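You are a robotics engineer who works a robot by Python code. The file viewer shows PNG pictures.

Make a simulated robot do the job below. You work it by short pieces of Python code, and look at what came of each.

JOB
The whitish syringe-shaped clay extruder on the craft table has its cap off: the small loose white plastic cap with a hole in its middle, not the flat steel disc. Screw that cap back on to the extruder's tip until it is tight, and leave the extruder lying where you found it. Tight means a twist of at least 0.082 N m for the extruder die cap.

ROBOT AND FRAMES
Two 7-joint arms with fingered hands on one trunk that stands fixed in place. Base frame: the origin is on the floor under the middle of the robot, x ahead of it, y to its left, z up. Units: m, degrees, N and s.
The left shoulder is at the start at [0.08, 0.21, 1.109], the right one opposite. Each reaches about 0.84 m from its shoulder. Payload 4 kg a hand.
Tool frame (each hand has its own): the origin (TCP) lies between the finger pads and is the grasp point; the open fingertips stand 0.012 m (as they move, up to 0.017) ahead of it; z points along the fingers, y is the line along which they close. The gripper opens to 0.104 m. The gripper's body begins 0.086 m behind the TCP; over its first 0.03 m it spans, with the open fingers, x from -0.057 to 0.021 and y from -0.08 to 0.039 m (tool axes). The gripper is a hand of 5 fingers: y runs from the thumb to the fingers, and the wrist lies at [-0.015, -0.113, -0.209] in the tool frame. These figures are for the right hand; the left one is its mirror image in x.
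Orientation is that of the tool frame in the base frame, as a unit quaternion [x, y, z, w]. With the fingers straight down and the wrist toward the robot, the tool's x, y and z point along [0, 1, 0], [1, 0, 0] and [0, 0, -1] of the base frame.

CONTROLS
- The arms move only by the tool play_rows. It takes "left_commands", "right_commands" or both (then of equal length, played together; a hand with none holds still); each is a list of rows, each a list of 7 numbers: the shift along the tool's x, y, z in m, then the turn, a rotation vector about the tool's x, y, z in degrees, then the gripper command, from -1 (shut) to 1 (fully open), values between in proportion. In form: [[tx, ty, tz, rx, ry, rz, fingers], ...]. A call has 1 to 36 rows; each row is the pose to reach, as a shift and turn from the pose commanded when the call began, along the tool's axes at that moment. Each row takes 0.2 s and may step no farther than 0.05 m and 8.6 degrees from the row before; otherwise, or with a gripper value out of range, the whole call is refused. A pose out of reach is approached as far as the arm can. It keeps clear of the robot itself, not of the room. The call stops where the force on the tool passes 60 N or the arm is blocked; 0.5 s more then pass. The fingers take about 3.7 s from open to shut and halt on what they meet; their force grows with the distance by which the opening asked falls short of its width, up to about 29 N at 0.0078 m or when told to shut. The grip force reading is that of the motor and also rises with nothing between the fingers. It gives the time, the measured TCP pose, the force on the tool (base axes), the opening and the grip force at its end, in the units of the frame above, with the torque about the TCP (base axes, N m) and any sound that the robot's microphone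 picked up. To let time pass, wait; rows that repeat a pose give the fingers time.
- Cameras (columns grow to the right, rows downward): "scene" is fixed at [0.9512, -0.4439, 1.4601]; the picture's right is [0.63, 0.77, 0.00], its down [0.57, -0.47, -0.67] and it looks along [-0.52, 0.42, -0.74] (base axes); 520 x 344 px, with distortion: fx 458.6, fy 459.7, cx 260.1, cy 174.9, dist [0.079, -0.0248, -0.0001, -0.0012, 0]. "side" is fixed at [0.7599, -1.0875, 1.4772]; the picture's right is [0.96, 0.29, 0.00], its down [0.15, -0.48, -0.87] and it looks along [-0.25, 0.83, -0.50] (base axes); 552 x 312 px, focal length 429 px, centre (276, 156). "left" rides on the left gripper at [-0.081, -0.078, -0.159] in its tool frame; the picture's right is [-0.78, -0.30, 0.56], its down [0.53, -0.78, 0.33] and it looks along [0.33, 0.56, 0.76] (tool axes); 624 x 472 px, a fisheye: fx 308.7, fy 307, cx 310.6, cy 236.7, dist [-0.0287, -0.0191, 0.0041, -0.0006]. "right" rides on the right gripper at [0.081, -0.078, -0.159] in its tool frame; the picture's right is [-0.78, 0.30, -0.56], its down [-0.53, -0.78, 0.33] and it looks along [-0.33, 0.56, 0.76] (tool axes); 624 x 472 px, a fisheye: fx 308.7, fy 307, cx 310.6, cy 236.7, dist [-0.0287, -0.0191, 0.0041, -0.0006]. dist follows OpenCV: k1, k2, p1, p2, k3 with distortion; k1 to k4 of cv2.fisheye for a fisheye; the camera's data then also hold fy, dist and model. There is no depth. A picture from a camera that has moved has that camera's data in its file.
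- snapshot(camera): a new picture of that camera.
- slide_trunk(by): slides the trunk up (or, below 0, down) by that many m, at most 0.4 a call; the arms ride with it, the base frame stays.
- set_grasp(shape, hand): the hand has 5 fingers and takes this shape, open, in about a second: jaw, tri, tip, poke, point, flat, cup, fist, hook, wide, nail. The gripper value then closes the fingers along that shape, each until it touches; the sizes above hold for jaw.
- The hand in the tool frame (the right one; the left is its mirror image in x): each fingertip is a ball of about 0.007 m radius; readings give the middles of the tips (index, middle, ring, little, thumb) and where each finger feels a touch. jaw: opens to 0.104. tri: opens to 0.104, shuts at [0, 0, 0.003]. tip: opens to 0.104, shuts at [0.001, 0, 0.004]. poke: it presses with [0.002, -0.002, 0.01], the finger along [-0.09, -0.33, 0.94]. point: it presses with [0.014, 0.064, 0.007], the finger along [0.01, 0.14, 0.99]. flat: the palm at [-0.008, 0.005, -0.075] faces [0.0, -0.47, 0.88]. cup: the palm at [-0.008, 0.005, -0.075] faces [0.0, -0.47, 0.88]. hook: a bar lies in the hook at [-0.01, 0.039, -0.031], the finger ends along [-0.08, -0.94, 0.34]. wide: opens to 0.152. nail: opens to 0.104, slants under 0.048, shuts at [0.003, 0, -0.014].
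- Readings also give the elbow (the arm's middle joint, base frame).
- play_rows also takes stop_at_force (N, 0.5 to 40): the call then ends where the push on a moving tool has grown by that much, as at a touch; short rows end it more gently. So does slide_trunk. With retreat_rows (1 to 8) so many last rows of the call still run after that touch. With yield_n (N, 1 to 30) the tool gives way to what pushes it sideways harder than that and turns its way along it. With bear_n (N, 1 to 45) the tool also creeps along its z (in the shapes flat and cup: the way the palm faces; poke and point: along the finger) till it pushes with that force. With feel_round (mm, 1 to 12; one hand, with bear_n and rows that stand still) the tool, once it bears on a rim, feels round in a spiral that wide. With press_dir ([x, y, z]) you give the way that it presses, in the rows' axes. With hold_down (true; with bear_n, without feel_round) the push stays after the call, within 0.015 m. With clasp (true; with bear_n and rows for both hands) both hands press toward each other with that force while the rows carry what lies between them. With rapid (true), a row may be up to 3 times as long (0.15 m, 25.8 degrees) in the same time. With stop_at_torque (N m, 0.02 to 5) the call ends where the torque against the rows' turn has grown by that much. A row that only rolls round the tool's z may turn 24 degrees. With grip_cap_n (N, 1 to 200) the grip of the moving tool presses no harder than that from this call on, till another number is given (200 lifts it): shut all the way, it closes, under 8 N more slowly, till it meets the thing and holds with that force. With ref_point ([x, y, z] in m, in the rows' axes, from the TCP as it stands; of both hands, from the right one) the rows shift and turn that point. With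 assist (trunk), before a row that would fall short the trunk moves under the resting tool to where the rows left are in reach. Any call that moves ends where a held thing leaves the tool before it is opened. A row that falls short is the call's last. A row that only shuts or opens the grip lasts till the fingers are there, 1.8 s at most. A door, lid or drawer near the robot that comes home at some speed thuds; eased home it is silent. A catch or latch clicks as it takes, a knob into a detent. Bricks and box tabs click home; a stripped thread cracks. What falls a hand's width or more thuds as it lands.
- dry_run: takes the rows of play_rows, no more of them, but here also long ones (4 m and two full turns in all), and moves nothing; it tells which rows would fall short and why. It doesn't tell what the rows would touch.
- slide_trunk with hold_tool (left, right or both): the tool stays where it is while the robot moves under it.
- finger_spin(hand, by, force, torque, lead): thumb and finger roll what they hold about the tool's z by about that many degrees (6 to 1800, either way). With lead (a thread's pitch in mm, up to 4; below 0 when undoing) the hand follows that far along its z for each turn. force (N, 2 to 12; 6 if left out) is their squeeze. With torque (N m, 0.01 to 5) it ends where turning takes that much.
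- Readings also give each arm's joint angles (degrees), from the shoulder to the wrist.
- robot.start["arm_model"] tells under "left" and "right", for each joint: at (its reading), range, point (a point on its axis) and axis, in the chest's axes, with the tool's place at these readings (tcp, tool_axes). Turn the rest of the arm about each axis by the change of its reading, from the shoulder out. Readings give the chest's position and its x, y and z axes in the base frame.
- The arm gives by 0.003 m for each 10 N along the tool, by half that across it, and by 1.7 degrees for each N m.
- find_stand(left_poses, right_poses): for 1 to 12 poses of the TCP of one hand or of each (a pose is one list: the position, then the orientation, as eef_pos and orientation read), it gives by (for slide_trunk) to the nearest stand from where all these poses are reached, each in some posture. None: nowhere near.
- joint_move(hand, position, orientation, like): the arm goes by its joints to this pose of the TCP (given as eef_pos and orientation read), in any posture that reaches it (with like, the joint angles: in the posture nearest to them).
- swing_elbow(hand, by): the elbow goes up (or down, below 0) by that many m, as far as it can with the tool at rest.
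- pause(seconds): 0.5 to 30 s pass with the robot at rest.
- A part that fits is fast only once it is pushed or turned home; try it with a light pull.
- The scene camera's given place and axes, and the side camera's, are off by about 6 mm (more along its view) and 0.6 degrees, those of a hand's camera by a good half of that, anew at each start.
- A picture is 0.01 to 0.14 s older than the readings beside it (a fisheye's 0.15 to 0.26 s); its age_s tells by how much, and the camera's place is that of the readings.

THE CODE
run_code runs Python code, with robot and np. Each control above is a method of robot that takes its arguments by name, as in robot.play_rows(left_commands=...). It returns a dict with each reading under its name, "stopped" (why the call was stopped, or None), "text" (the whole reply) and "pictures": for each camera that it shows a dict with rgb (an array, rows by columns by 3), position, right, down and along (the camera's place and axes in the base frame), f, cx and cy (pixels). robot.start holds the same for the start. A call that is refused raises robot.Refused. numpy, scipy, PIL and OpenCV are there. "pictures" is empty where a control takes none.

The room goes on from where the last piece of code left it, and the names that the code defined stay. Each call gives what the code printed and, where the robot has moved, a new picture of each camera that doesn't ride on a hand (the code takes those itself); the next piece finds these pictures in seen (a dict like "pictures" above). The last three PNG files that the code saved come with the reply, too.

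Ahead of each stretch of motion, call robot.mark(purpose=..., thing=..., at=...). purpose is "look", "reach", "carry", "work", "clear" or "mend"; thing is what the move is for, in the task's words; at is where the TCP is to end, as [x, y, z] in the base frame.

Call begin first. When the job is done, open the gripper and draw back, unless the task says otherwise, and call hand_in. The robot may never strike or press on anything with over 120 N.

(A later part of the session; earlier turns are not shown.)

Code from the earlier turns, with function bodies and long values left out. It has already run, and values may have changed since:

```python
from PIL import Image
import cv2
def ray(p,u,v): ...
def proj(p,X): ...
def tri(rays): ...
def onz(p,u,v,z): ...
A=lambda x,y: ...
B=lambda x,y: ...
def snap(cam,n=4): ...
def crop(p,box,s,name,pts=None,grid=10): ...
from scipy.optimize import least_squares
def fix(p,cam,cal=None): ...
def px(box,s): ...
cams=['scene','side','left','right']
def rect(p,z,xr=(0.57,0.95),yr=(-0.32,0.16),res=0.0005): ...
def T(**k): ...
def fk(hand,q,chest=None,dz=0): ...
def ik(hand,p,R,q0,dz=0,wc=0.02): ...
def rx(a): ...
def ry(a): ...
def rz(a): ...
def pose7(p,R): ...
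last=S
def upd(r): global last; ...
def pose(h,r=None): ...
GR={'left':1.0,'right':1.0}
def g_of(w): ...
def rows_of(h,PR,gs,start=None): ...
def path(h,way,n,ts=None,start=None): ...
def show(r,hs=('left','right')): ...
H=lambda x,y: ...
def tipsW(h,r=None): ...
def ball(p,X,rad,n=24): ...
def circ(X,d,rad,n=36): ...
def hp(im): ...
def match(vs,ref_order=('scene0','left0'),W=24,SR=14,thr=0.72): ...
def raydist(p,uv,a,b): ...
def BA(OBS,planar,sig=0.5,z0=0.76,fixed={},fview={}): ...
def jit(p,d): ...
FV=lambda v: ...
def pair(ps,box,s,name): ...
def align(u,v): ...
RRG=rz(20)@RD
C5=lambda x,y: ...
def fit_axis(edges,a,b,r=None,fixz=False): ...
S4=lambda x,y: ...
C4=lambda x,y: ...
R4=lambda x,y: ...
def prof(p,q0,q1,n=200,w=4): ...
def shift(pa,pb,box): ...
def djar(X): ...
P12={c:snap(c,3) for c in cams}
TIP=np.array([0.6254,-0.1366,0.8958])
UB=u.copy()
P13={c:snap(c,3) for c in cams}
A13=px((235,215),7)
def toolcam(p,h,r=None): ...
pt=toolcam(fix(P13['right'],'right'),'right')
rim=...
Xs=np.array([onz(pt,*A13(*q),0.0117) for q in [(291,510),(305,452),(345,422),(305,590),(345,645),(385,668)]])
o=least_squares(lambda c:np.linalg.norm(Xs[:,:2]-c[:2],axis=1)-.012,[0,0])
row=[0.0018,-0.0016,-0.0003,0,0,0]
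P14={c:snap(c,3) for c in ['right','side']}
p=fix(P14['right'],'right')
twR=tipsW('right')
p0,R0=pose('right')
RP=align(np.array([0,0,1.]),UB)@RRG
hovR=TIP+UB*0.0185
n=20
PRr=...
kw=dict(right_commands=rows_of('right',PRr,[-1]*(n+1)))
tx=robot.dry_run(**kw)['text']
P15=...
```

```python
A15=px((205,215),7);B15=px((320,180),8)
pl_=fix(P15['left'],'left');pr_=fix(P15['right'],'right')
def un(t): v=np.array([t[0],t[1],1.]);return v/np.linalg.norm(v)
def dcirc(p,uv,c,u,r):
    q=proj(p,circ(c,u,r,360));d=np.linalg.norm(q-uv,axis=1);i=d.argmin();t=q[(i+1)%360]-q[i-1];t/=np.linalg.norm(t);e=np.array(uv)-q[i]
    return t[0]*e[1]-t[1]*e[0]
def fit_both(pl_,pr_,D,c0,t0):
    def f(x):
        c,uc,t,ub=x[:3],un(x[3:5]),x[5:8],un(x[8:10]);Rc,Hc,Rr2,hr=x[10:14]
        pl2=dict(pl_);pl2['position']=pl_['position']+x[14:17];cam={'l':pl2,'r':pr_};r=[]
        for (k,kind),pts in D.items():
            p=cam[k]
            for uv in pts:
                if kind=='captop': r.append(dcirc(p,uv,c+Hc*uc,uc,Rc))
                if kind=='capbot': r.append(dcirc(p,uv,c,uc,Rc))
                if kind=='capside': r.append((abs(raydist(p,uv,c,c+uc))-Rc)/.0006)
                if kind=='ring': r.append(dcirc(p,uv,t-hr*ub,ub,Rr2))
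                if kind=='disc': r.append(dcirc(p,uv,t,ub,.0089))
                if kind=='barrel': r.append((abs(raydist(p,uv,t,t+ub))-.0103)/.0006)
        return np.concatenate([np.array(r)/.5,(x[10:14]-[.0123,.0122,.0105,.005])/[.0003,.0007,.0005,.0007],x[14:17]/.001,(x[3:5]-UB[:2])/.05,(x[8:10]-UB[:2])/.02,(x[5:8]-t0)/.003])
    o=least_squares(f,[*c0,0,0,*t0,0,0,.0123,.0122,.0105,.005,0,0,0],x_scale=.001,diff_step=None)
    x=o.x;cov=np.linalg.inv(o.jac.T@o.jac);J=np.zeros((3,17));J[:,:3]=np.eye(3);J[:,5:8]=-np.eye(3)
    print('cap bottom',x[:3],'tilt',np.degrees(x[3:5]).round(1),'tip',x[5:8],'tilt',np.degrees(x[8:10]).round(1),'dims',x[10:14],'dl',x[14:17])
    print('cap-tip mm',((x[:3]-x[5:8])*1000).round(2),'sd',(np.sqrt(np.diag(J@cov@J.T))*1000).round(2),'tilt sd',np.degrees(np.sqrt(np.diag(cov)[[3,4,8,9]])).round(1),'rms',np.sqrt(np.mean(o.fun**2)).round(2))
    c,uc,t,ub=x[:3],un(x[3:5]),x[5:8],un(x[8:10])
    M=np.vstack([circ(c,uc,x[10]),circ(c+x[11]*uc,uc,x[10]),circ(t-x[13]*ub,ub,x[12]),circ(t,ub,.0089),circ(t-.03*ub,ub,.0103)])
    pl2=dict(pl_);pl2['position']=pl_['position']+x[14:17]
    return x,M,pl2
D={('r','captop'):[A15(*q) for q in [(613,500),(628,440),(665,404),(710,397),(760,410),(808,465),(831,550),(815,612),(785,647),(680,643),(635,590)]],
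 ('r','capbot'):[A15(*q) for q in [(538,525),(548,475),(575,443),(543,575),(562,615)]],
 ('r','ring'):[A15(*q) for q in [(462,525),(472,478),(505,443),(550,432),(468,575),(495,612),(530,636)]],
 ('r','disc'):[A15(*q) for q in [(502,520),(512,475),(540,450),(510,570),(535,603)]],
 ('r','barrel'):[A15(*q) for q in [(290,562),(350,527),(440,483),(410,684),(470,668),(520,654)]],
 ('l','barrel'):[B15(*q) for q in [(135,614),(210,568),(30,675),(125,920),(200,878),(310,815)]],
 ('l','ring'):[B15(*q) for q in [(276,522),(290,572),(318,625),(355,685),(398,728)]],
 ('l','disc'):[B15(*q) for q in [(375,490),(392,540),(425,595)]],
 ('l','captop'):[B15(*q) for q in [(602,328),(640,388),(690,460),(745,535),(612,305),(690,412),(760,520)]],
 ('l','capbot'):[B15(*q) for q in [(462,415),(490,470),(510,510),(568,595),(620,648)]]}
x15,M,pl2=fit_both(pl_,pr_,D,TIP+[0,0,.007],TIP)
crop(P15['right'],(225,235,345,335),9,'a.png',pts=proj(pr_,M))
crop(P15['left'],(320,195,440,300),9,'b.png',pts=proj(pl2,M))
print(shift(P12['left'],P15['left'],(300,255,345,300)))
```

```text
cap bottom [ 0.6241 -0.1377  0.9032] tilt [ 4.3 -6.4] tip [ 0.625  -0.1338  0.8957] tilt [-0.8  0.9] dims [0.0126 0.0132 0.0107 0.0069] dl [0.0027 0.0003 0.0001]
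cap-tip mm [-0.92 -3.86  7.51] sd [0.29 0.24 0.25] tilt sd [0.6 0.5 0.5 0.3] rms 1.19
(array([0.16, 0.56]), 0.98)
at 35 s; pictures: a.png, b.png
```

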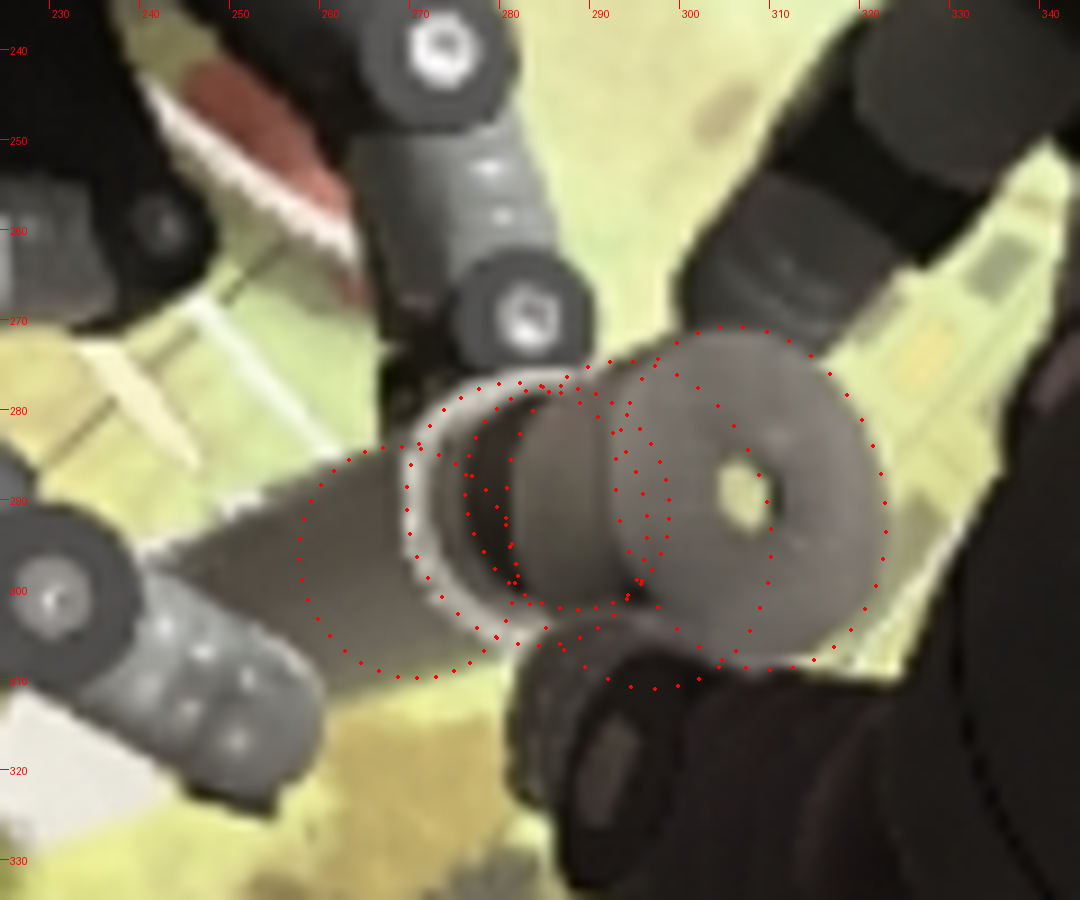

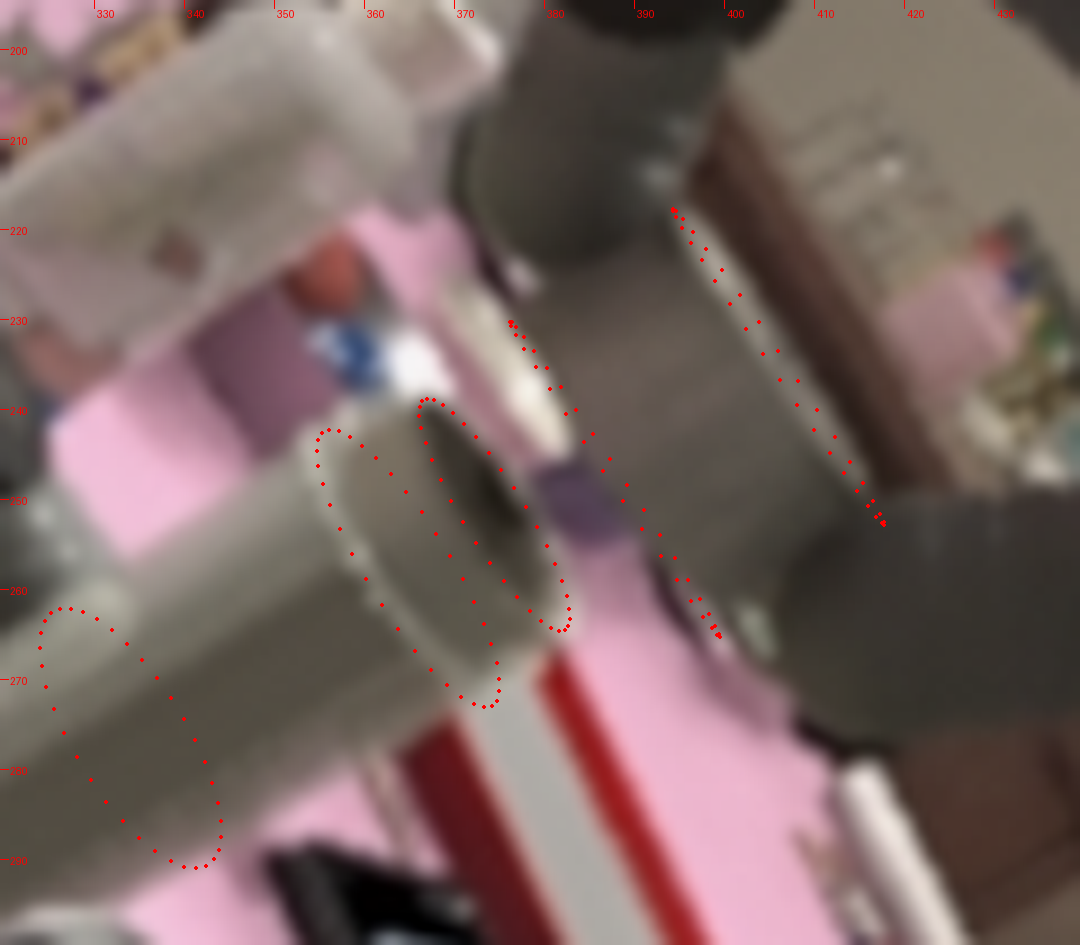

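```python
def virt(p,X,half=0.03,n=900,up=np.array([0,0,1.])):
    d=X-p['position'];d/=np.linalg.norm(d);r=np.cross(d,up);r/=np.linalg.norm(r);dn=np.cross(d,r)
    s=(np.arange(n)+.5-n/2)/n*2*half
    G=X+s[None,:,None]*r+s[:,None,None]*dn
    uv=proj(p,G.reshape(-1,3)).reshape(n,n,2).astype(np.float32)
    f=lambda rgb:cv2.remap(rgb,uv[...,0],uv[...,1],cv2.INTER_LANCZOS4)
    dist=np.linalg.norm(X-p['position'])
    vp=dict(position=p['position'],right=r,down=dn,along=d,f=dist*n/(2*half),cx=n/2,cy=n/2)
    return f,vp
def enh(im,g=0.6,k=1.2,s=12):
    a=(im.astype(np.float32)/255);a=a+k*(a-cv2.GaussianBlur(a,(0,0),s));return (np.clip((np.clip(a,0,1)**g-0.2)/0.7,0,1)*255).astype(np.uint8)
def dots(im,uv,col=(255,0,0)):
    im=im.copy()
    for u_,v_ in uv: cv2.circle(im,(int(round(u_)),int(round(v_))),2,col,-1)
    return im
L15=snap('left',10);R15=snap('right',10)
XC=TIP+[0,0,.004]
fl,vl=virt(pl_,XC);fr,vr=virt(pr_,XC)
a=fl(L15['rgb']);b=fl(P13['left']['rgb'])
Image.fromarray(np.hstack([enh(a),enh(b)])).save('a.png')
Image.fromarray(np.hstack([enh(fr(R15['rgb'])),enh(fr(P13['right']['rgb']))])).save('b.png')
print(vl,vr)
```

```text
{'position': array([0.5556, 0.0317, 0.9331]), 'right': array([-0.9237, -0.3831,  0.    ]), 'down': array([-0.0689,  0.1661, -0.9837]), 'along': array([ 0.3769, -0.9086, -0.1798]), 'f': np.float64(2777.719289567169), 'cx': 450.0, 'cy': 450.0} {'position': array([ 0.5225, -0.0911,  1.08  ]), 'right': array([-0.4041, -0.9147,  0.    ]), 'down': array([-0.7758,  0.3427, -0.5298]), 'along': array([ 0.4846, -0.2141, -0.8481]), 'f': np.float64(3186.320534809413), 'cx': 450.0, 'cy': 450.0}
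at 35 s; pictures: a.png, b.png
```

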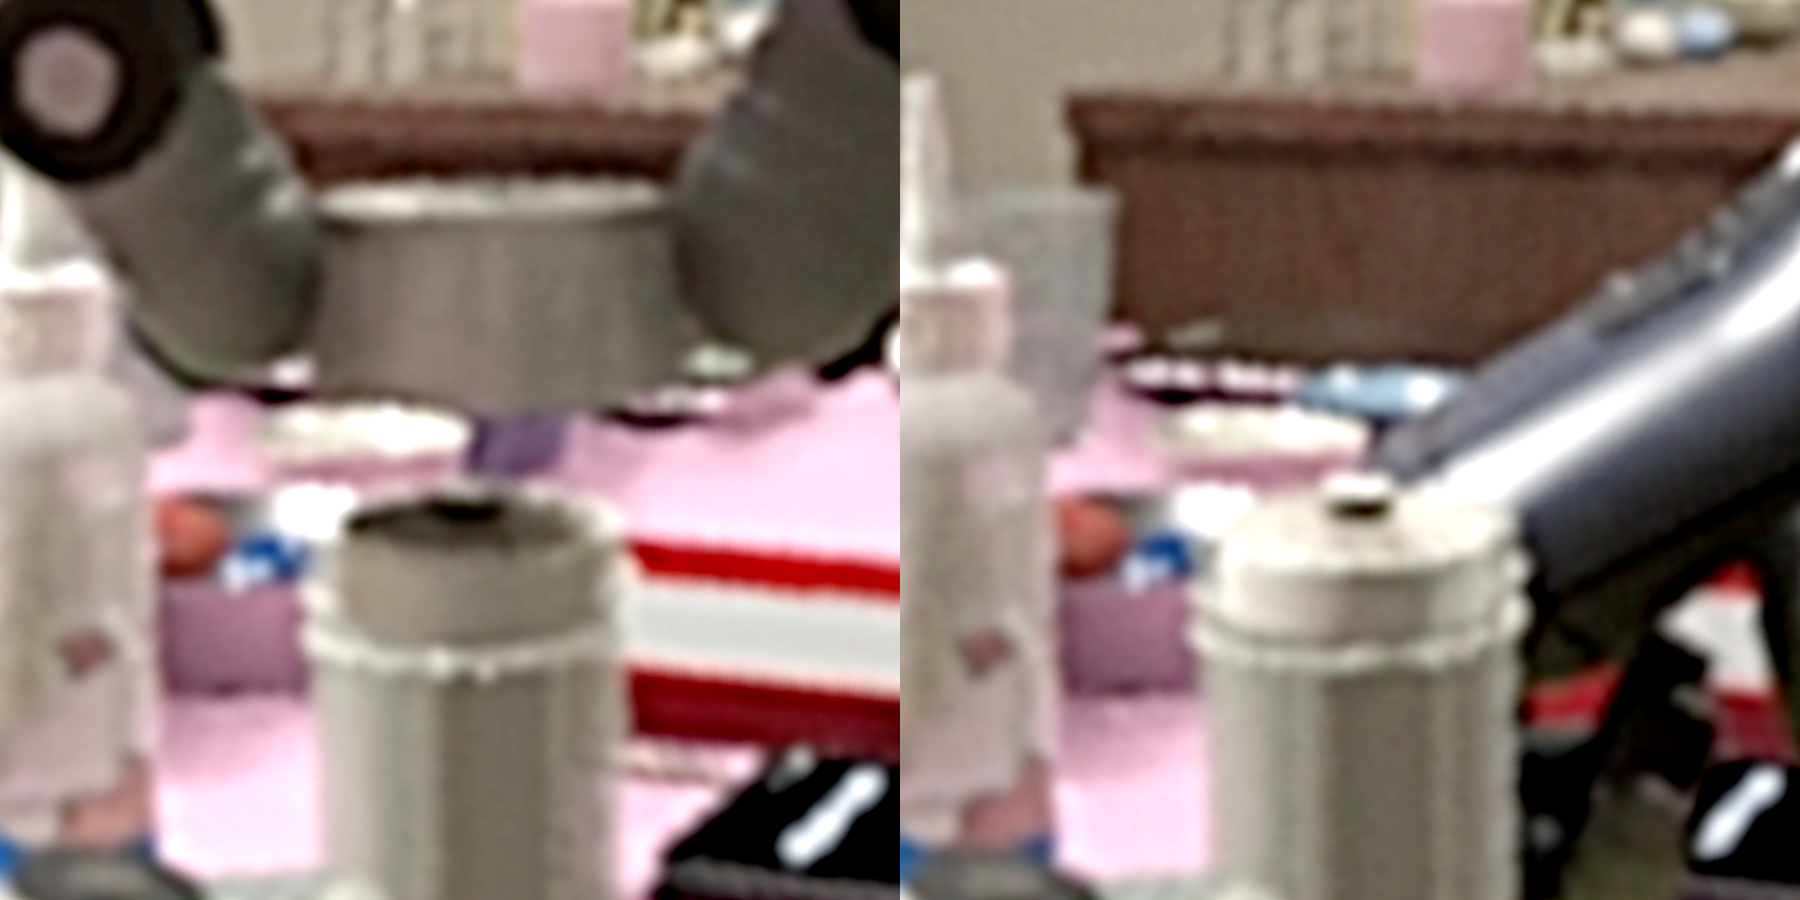

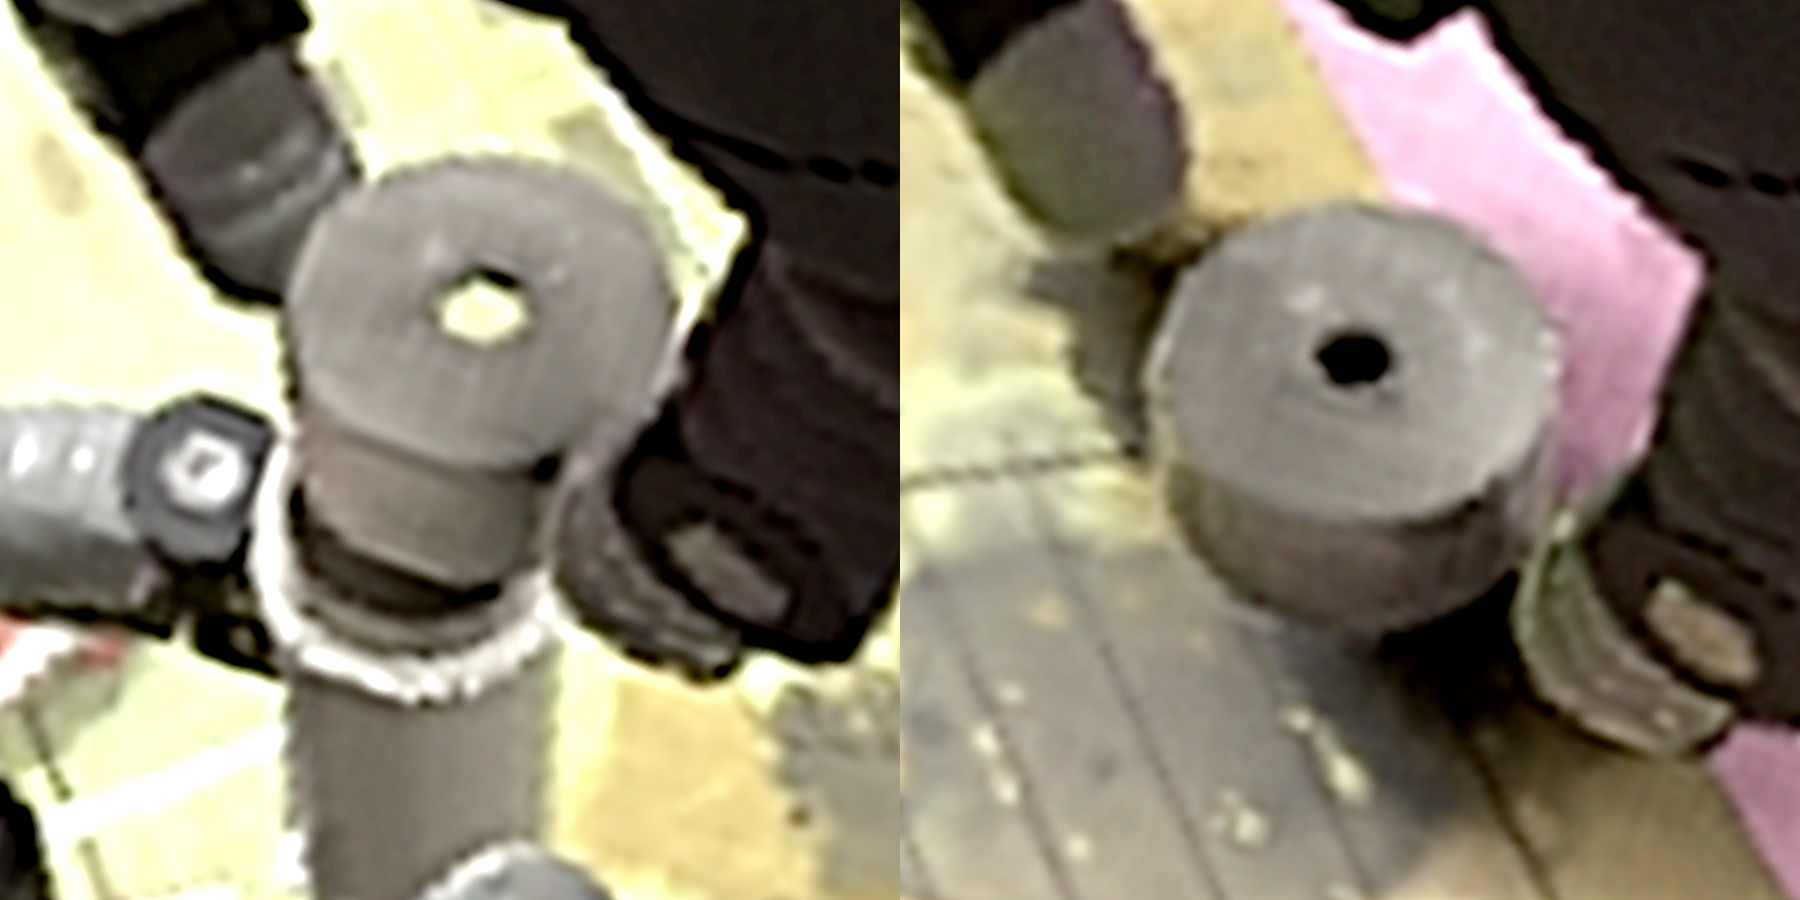

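```python
def rel(h,d,n=3,**k):
    p0,R0=pose(h)
    rows=[[*map(float,R0.T@(np.array(d)*s)),0,0,0,GR[h]] for s in np.arange(1,n+1)/n]
    return upd(robot.play_rows(**{h+'_commands':rows},**k))
def look(X=None,name='a.png',n=6,half=0.03):
    X=XC if X is None else X
    l=snap('left',n);r=snap('right',n);pl_=fix(l,'left');pr_=fix(r,'right')
    fl,vl=virt(pl_,X,half);fr,vr=virt(pr_,X,half)
    ims=[enh(fl(l['rgb']),k=0.7),enh(fr(r['rgb']),k=0.3)]
    for im in ims:
        for t in range(0,900,50):
            cv2.line(im,(t,0),(t,10),(255,0,0));cv2.line(im,(0,t),(10,t),(255,0,0))
    Image.fromarray(np.hstack(ims)).save(name)
    return dict(l=l,r=r,vl=vl,vr=vr,ims=ims,rd=last)
rel('right',[0.0003,0.0042,-0.005]);show(last)
K16=look()
```

```text
t 36.1 stopped None
left [0.625, -0.1344, 0.8505] [0.523, 0.48, -0.519, 0.476] F [0.3, -0.5, -0.9] T [0.02, 0.0, 0.01] w 0.0157 gf 11.8 q [-27.9, 39.0, 28.0, 45.7, 79.3, -50.4, -11.1]
   tips [[-0.0092, 0.0137, 0.0039], [0.009, 0.0152, 0.0042], [0.0254, -0.0027, -0.0657], [0.0374, -0.0057, -0.0711], [0.0, -0.0166, 0.0035]]
right [0.6249, -0.1329, 0.9109] [0.572, 0.82, 0.0, -0.01] F [-0.5, -0.7, 0.5] T [0.0, -0.02, 0.04] w 0.0223 gf 3.3 q [27.2, 66.6, -53.5, 77.3, 47.8, -80.6, 12.8]
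   tips [[-0.0003, 0.0167, 0.0041], [-0.0085, -0.0045, -0.0534], [-0.0249, -0.0069, -0.0611], [-0.0362, -0.0073, -0.067], [-0.0006, -0.0186, 0.0027]]
{'left_touch': [[-0.0091, 0.0103, 0.0022], [0.0088, 0.0102, 0.0018], None, None, [0.0001, -0.011, 0.001]], 'right_touch': [[-0.0006, 0.0113, 0.0033], None, None, None, [-0.0008, -0.0128, 0.0034]], "right joints allow a turn about the tool's z of": [120.0, -90.0]}
at 36 s; pictures: scene, side, a.png
```

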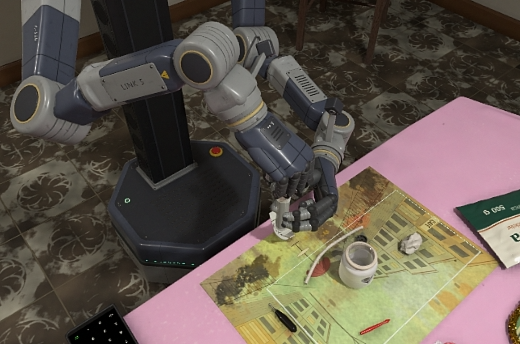

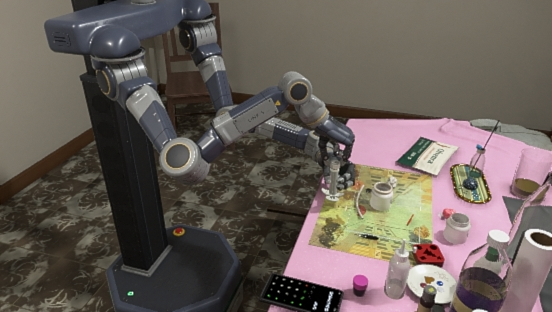

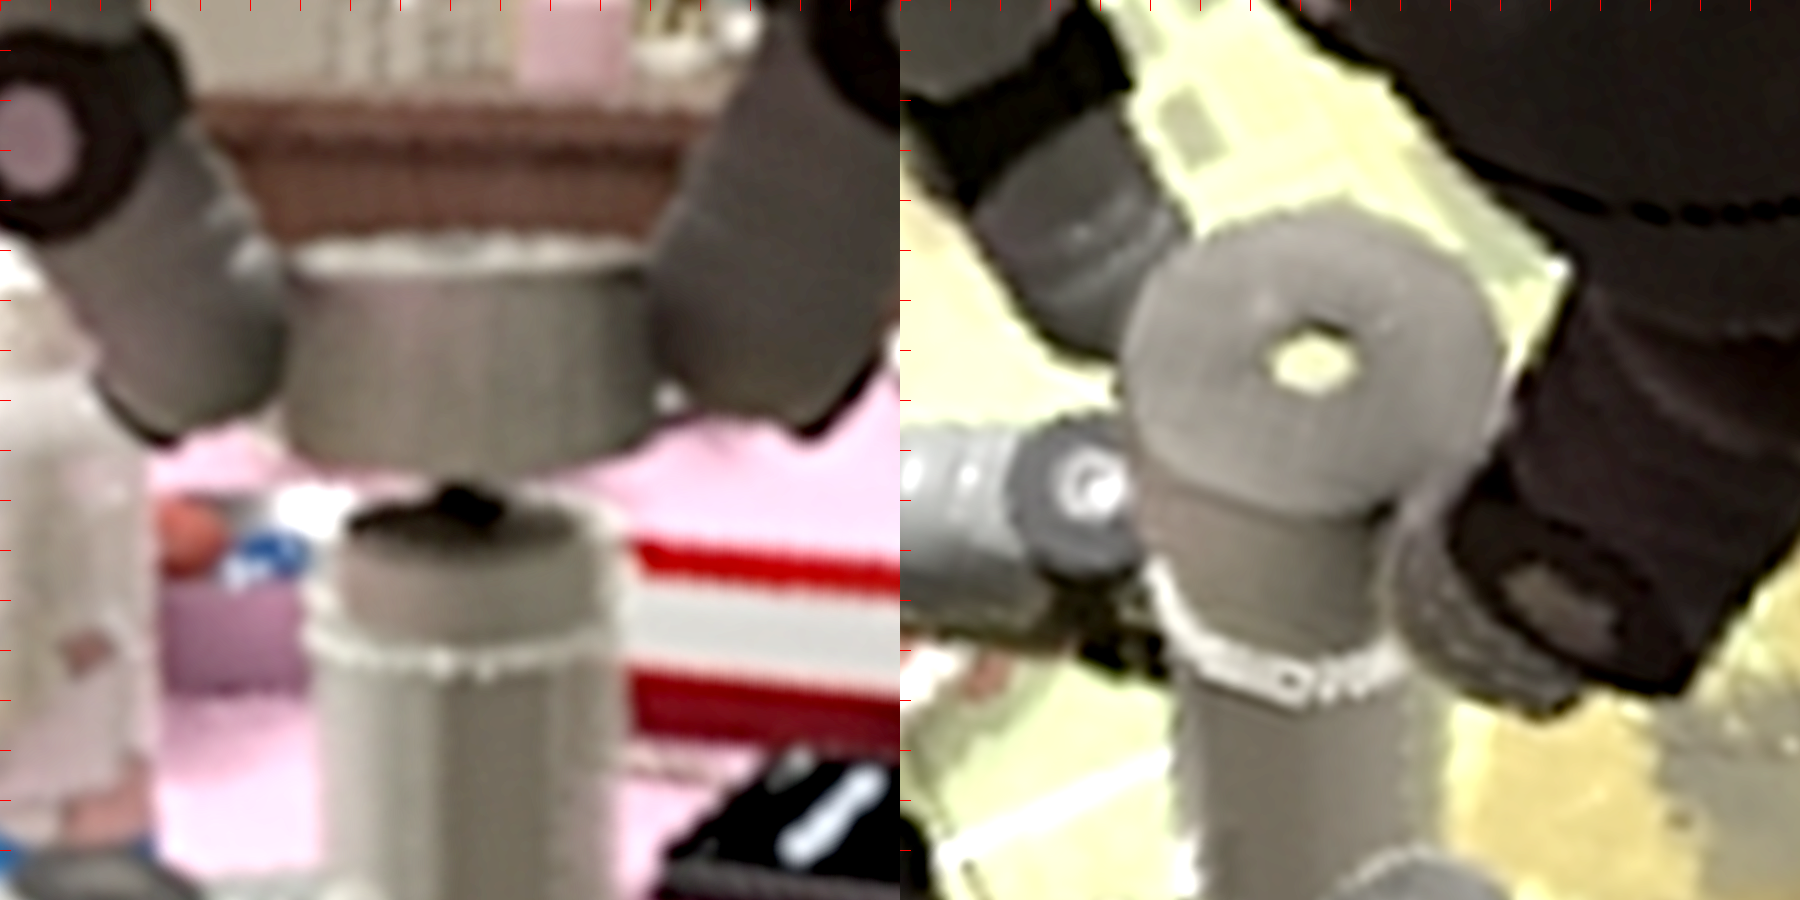

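```python
rel('right',[0,0.0002,-0.014],n=12,stop_at_force=2);show(last)
K17=look()
```

```text
t 39.0 stopped stopped in row 12 (right hand): the force on the tool changed by as much as was asked; the commanded pose now lies on the row's line, as far along as the tool got
left [0.6259, -0.1354, 0.8507] [0.523, 0.48, -0.519, 0.476] F [0.4, -0.4, -1.4] T [0.01, -0.01, 0.02] w 0.0164 gf 11.4 q [-27.9, 39.1, 28.1, 45.3, 79.4, -50.4, -11.4]
   tips [[-0.0092, 0.0137, 0.0039], [0.009, 0.0152, 0.0042], [0.0254, -0.0027, -0.0657], [0.0374, -0.0057, -0.0711], [-0.0002, -0.0147, 0.0034]]
right [0.6256, -0.133, 0.8993] [0.572, 0.82, 0.0, -0.009] F [0.2, 0.9, 1.5] T [0.02, -0.03, -0.01] w 0.0225 gf 3.0 q [27.3, 65.2, -53.9, 77.2, 46.9, -79.5, 12.4]
   tips [[-0.0003, 0.0167, 0.0041], [-0.0085, -0.0045, -0.0534], [-0.0253, -0.0061, -0.0611], [-0.0362, -0.0073, -0.067], [-0.0006, -0.0186, 0.0027]]
{'left_touch': [[-0.0094, 0.0098, 0.0023], [0.0095, 0.0102, 0.0019], None, None, [-0.0005, -0.0106, 0.0008]], 'right_touch': [[-0.0003, 0.0119, 0.0037], None, None, None, [0.0005, -0.0132, 0.0037]], "right joints allow a turn about the tool's z of": [120.0, -90.0], 'stopped in row 12 (right hand)': "the force on the tool changed by as much as was asked; the commanded pose now lies on the row's line, as far along as the tool got"}
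at 39 s; pictures: scene, side, a.png
```

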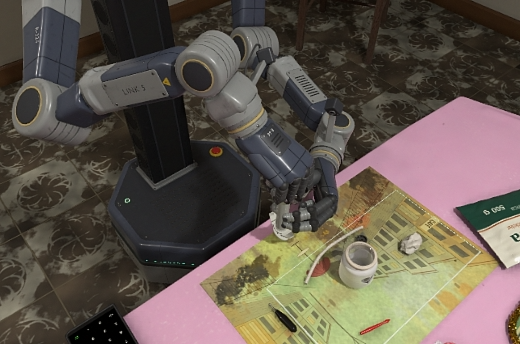

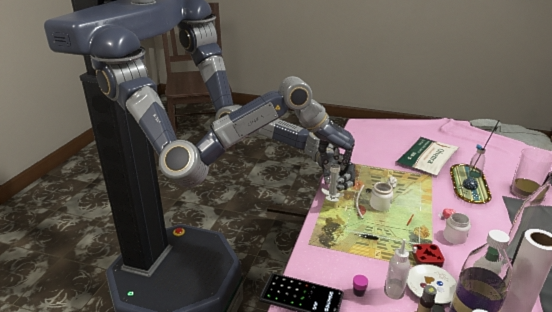

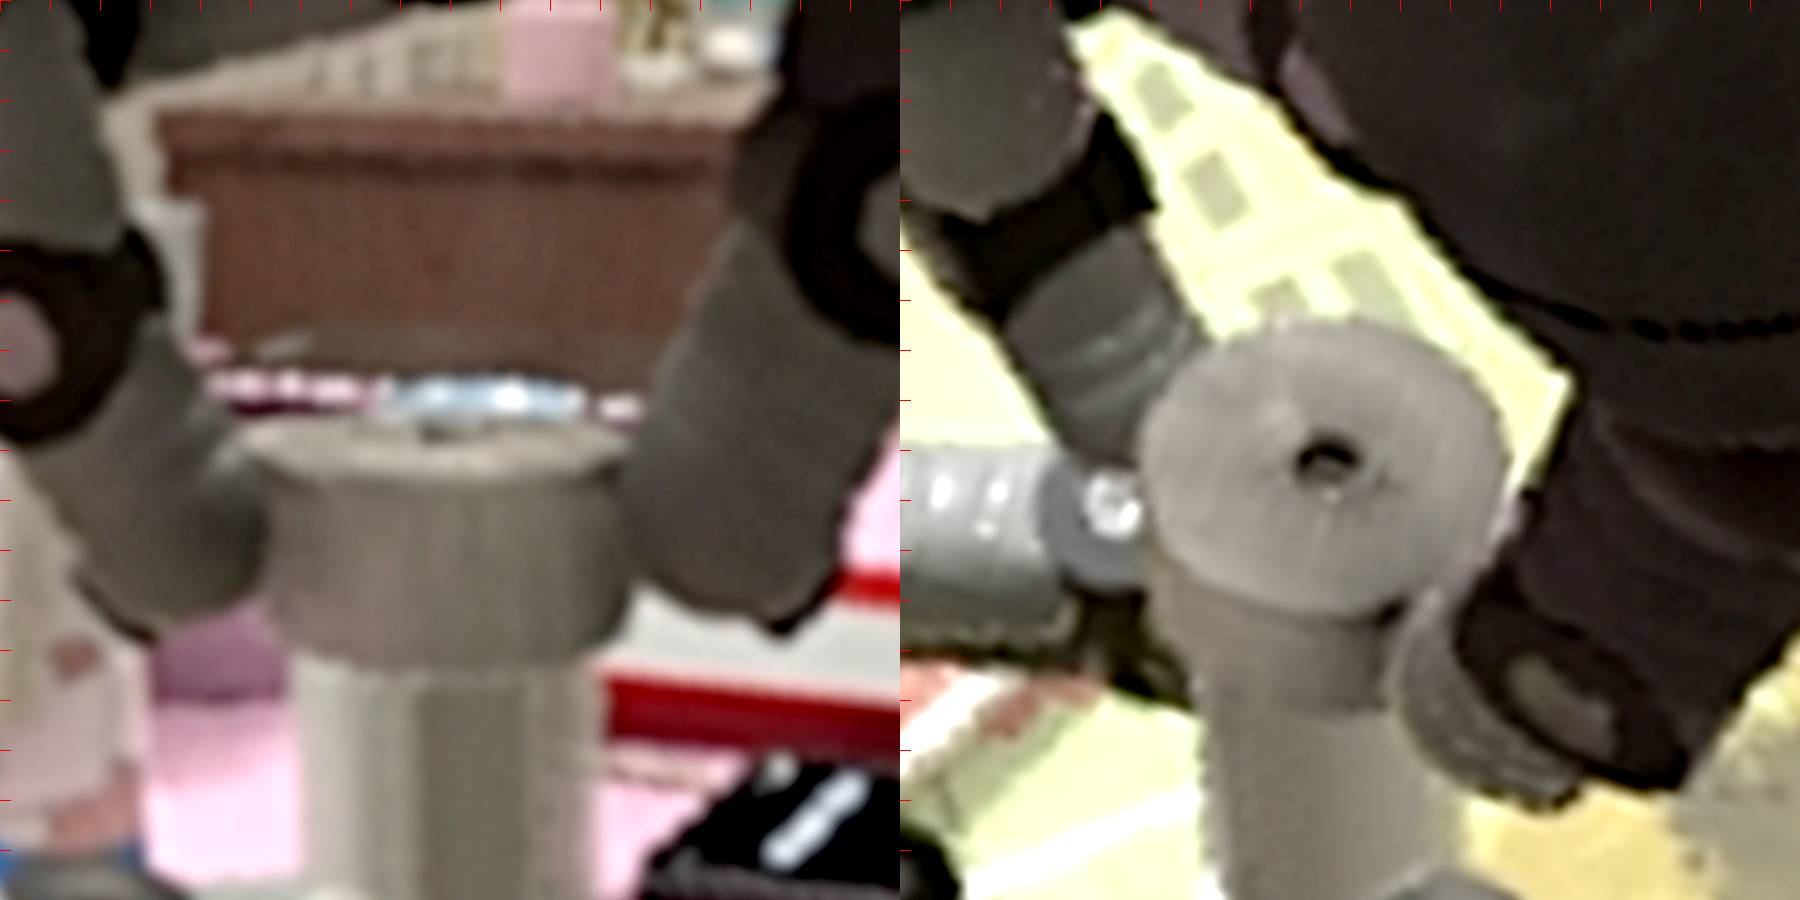

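```python
robot.mark(purpose='work',thing='white plastic cap',at=[float(v) for v in pose('right')[0]+[0,0,-0.002]])
upd(robot.finger_spin(hand='right',by=150,force=5,torque=0.06,lead=2));show(last);print(last['text'][-600:])
K18=look()
S18=snap('side',3);crop(S18,(305,135,370,205),12,'b.png')
```

```text
t 47.8 stopped None
left [0.6259, -0.1353, 0.8507] [0.523, 0.48, -0.519, 0.476] F [-0.3, 0.8, -0.8] T [-0.02, -0.01, 0.03] w 0.0166 gf 12.0 q [-27.9, 39.1, 28.0, 45.4, 79.4, -50.4, -11.4]
   tips [[-0.0092, 0.0137, 0.0039], [0.009, 0.0152, 0.0042], [0.0254, -0.0027, -0.0657], [0.0374, -0.0057, -0.0711], [0.0007, -0.0149, 0.0028]]
right [0.6247, -0.1313, 0.8983] [0.572, 0.82, 0.0, -0.009] F [-0.7, -0.7, 0.6] T [0.02, 0.04, -0.03] w 0.0314 gf 0.0 q [27.3, 65.1, -54.0, 77.3, 46.8, -79.4, 12.6]
   tips [[0.0075, 0.0214, 0.0042], [-0.0078, -0.0028, -0.0461], [-0.0247, -0.0054, -0.0533], [-0.0373, -0.0071, -0.0611], [-0.0071, -0.0225, 0.0036]]
{'left_touch': [[-0.0074, 0.0105, 0.0022], [0.009, 0.0104, 0.0021], None, None, [0.001, -0.01, 0.001]], 'fingers rolled': 147.0, 'strokes': 4}
]
right_ft_force: [-0.7, -0.7, 0.6]
right_torque: [0.02, 0.04, -0.03]
right_gripper_width: 0.0314
right_grasp_force: 0.0
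right_shape: tip
right_fingertips: [[0.0075, 0.0214, 0.0042], [-0.0078, -0.0028, -0.0461], [-0.0247, -0.0054, -0.0533], [-0.0373, -0.0071, -0.0611], [-0.0071, -0.0225, 0.0036]]
right_joint angles: [27.3, 65.1, -54.0, 77.3, 46.8, -79.4, 12.6]
right_elbow: [0.3085, -0.3463, 0.9719]
trunk travel left (down, up): [-0.484, 0.356]
chest position: [0.0028, -0.0006, 1.1097]
chest axes: [[1.0, 0.0, -0.0032], [0.0, 1.0, 0.0008], [0.0032, -0.0008, 1.0]]
fingers rolled: 147.0
strokes: 4
at 48 s; pictures: scene, side, a.png, b.png
```

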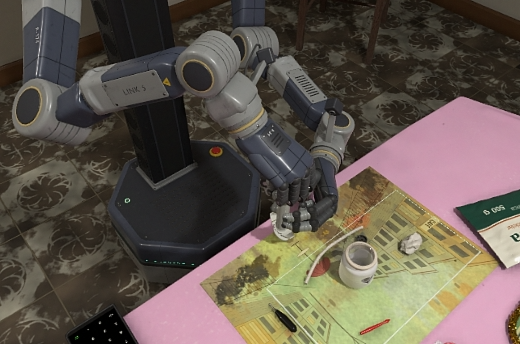

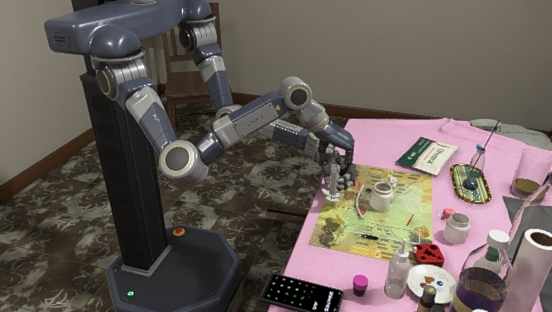

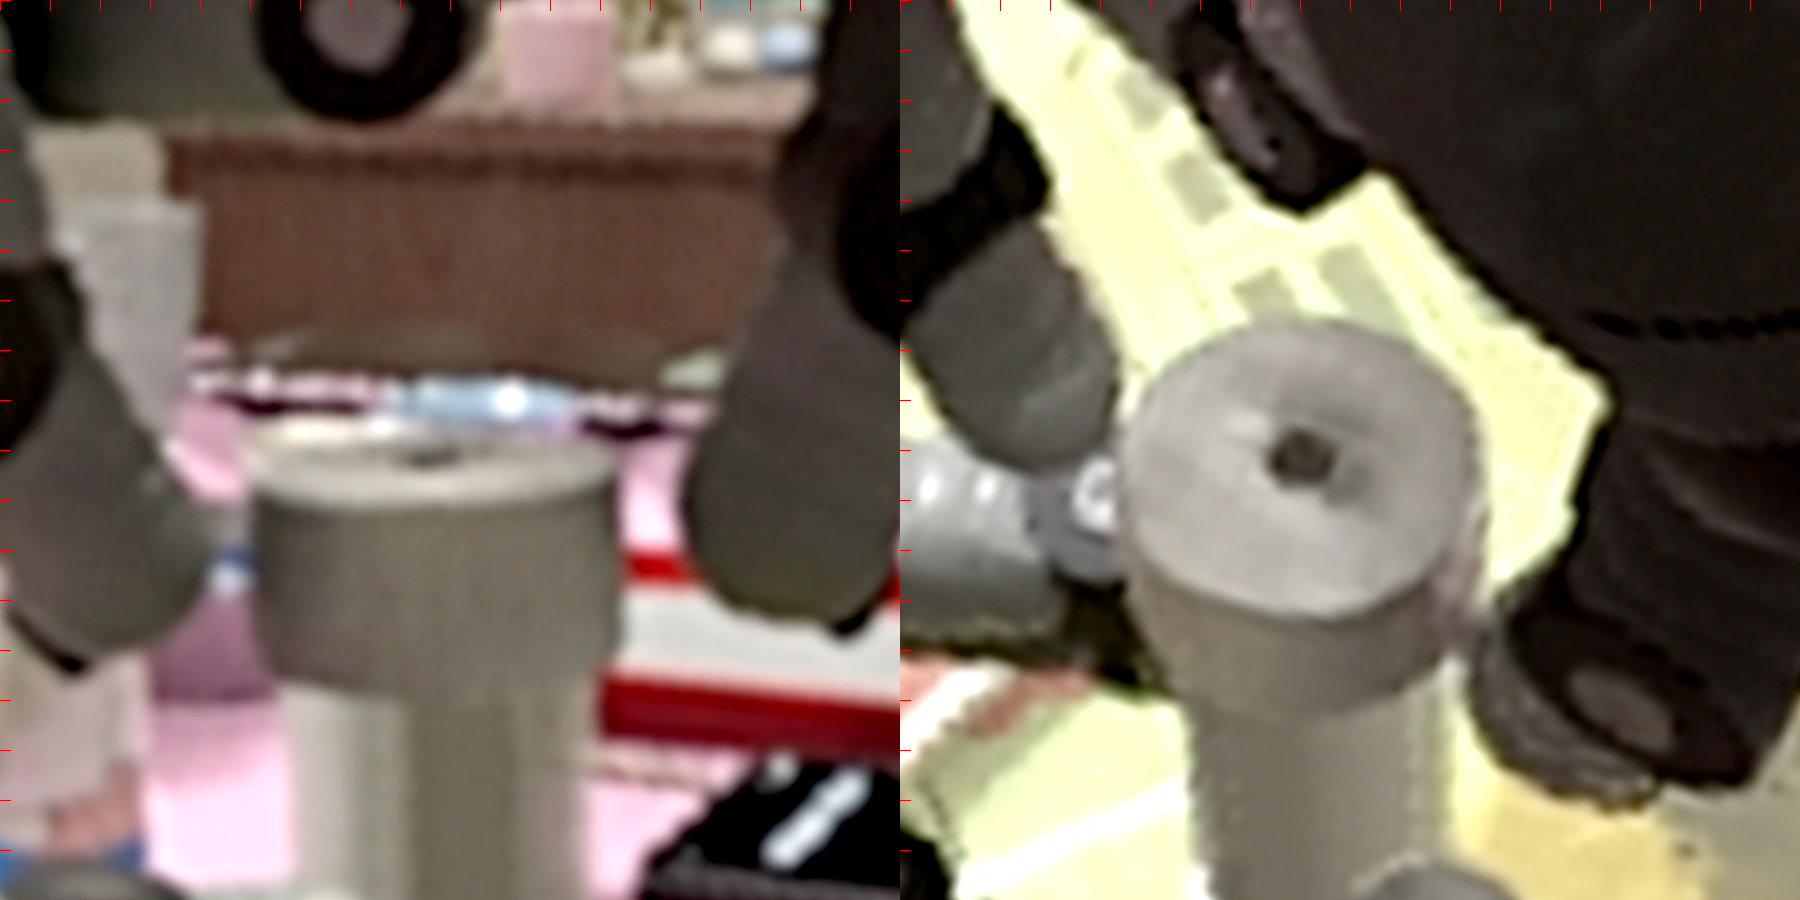

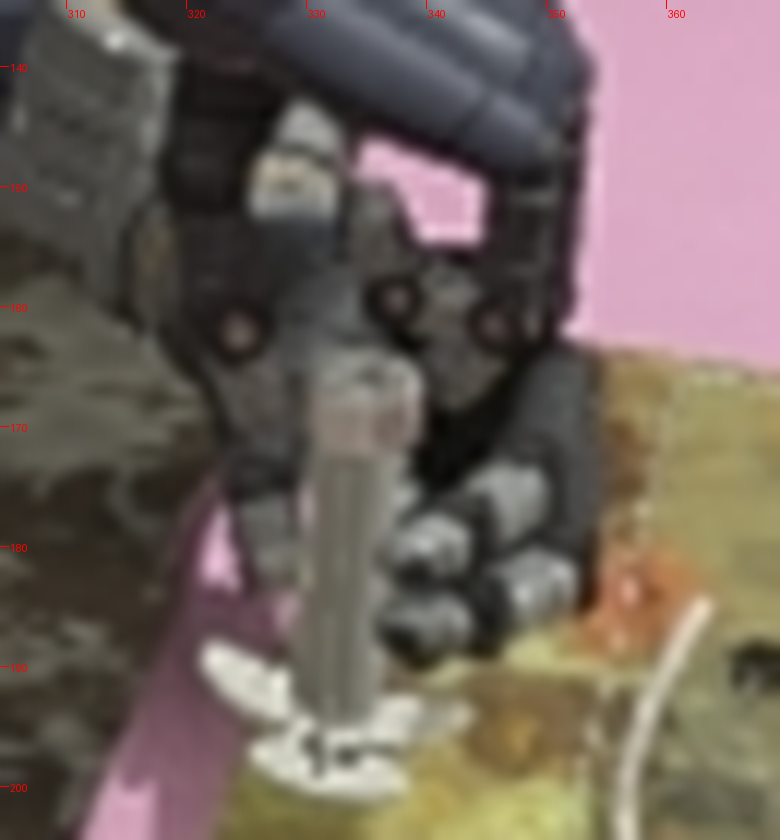

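```python
C18=snap('scene',4)
pair([P15['side'],S18],(312,160,358,208),18,'a.png')
pair([K16['l'],K17['l'],K18['l']],(275,225,400,355),5,'b.png')
pair([P15['scene'],C18],(258,180,318,248),14,'c.png')
print('wings side',shift(P15['side'],S18,(319,186,345,203)),'scene',shift(P15['scene'],C18,(268,222,297,242)))
for a_,b_ in((K16,K17),(K17,K18)):
  for nm,box in dict(wing=(288,343,302,349),index=(300,235,326,258),middle=(284,255,305,272),thumb=(315,302,338,325)).items():
    try: print(nm,shift(a_['l'],b_['l'],box))
    except Exception as e: print(nm,'fail')
```

```text
wings side (array([0.22, 0.47]), 0.948) scene (array([0.12, 0.64]), 0.972)
wing (array([1.14, 0.4 ]), 0.993)
index (array([ 0.07, -0.03]), 0.993)
middle (array([-0.02, -0.06]), 0.998)
thumb (array([ 0.2 , -0.37]), 0.984)
wing (array([-0.46,  0.05]), 0.999)
index (array([-0.3 ,  0.08]), 0.994)
middle (array([0.08, 0.01]), 1.0)
thumb (array([-0.73, -0.06]), 0.978)
at 48 s; pictures: a.png, b.png, c.png
```

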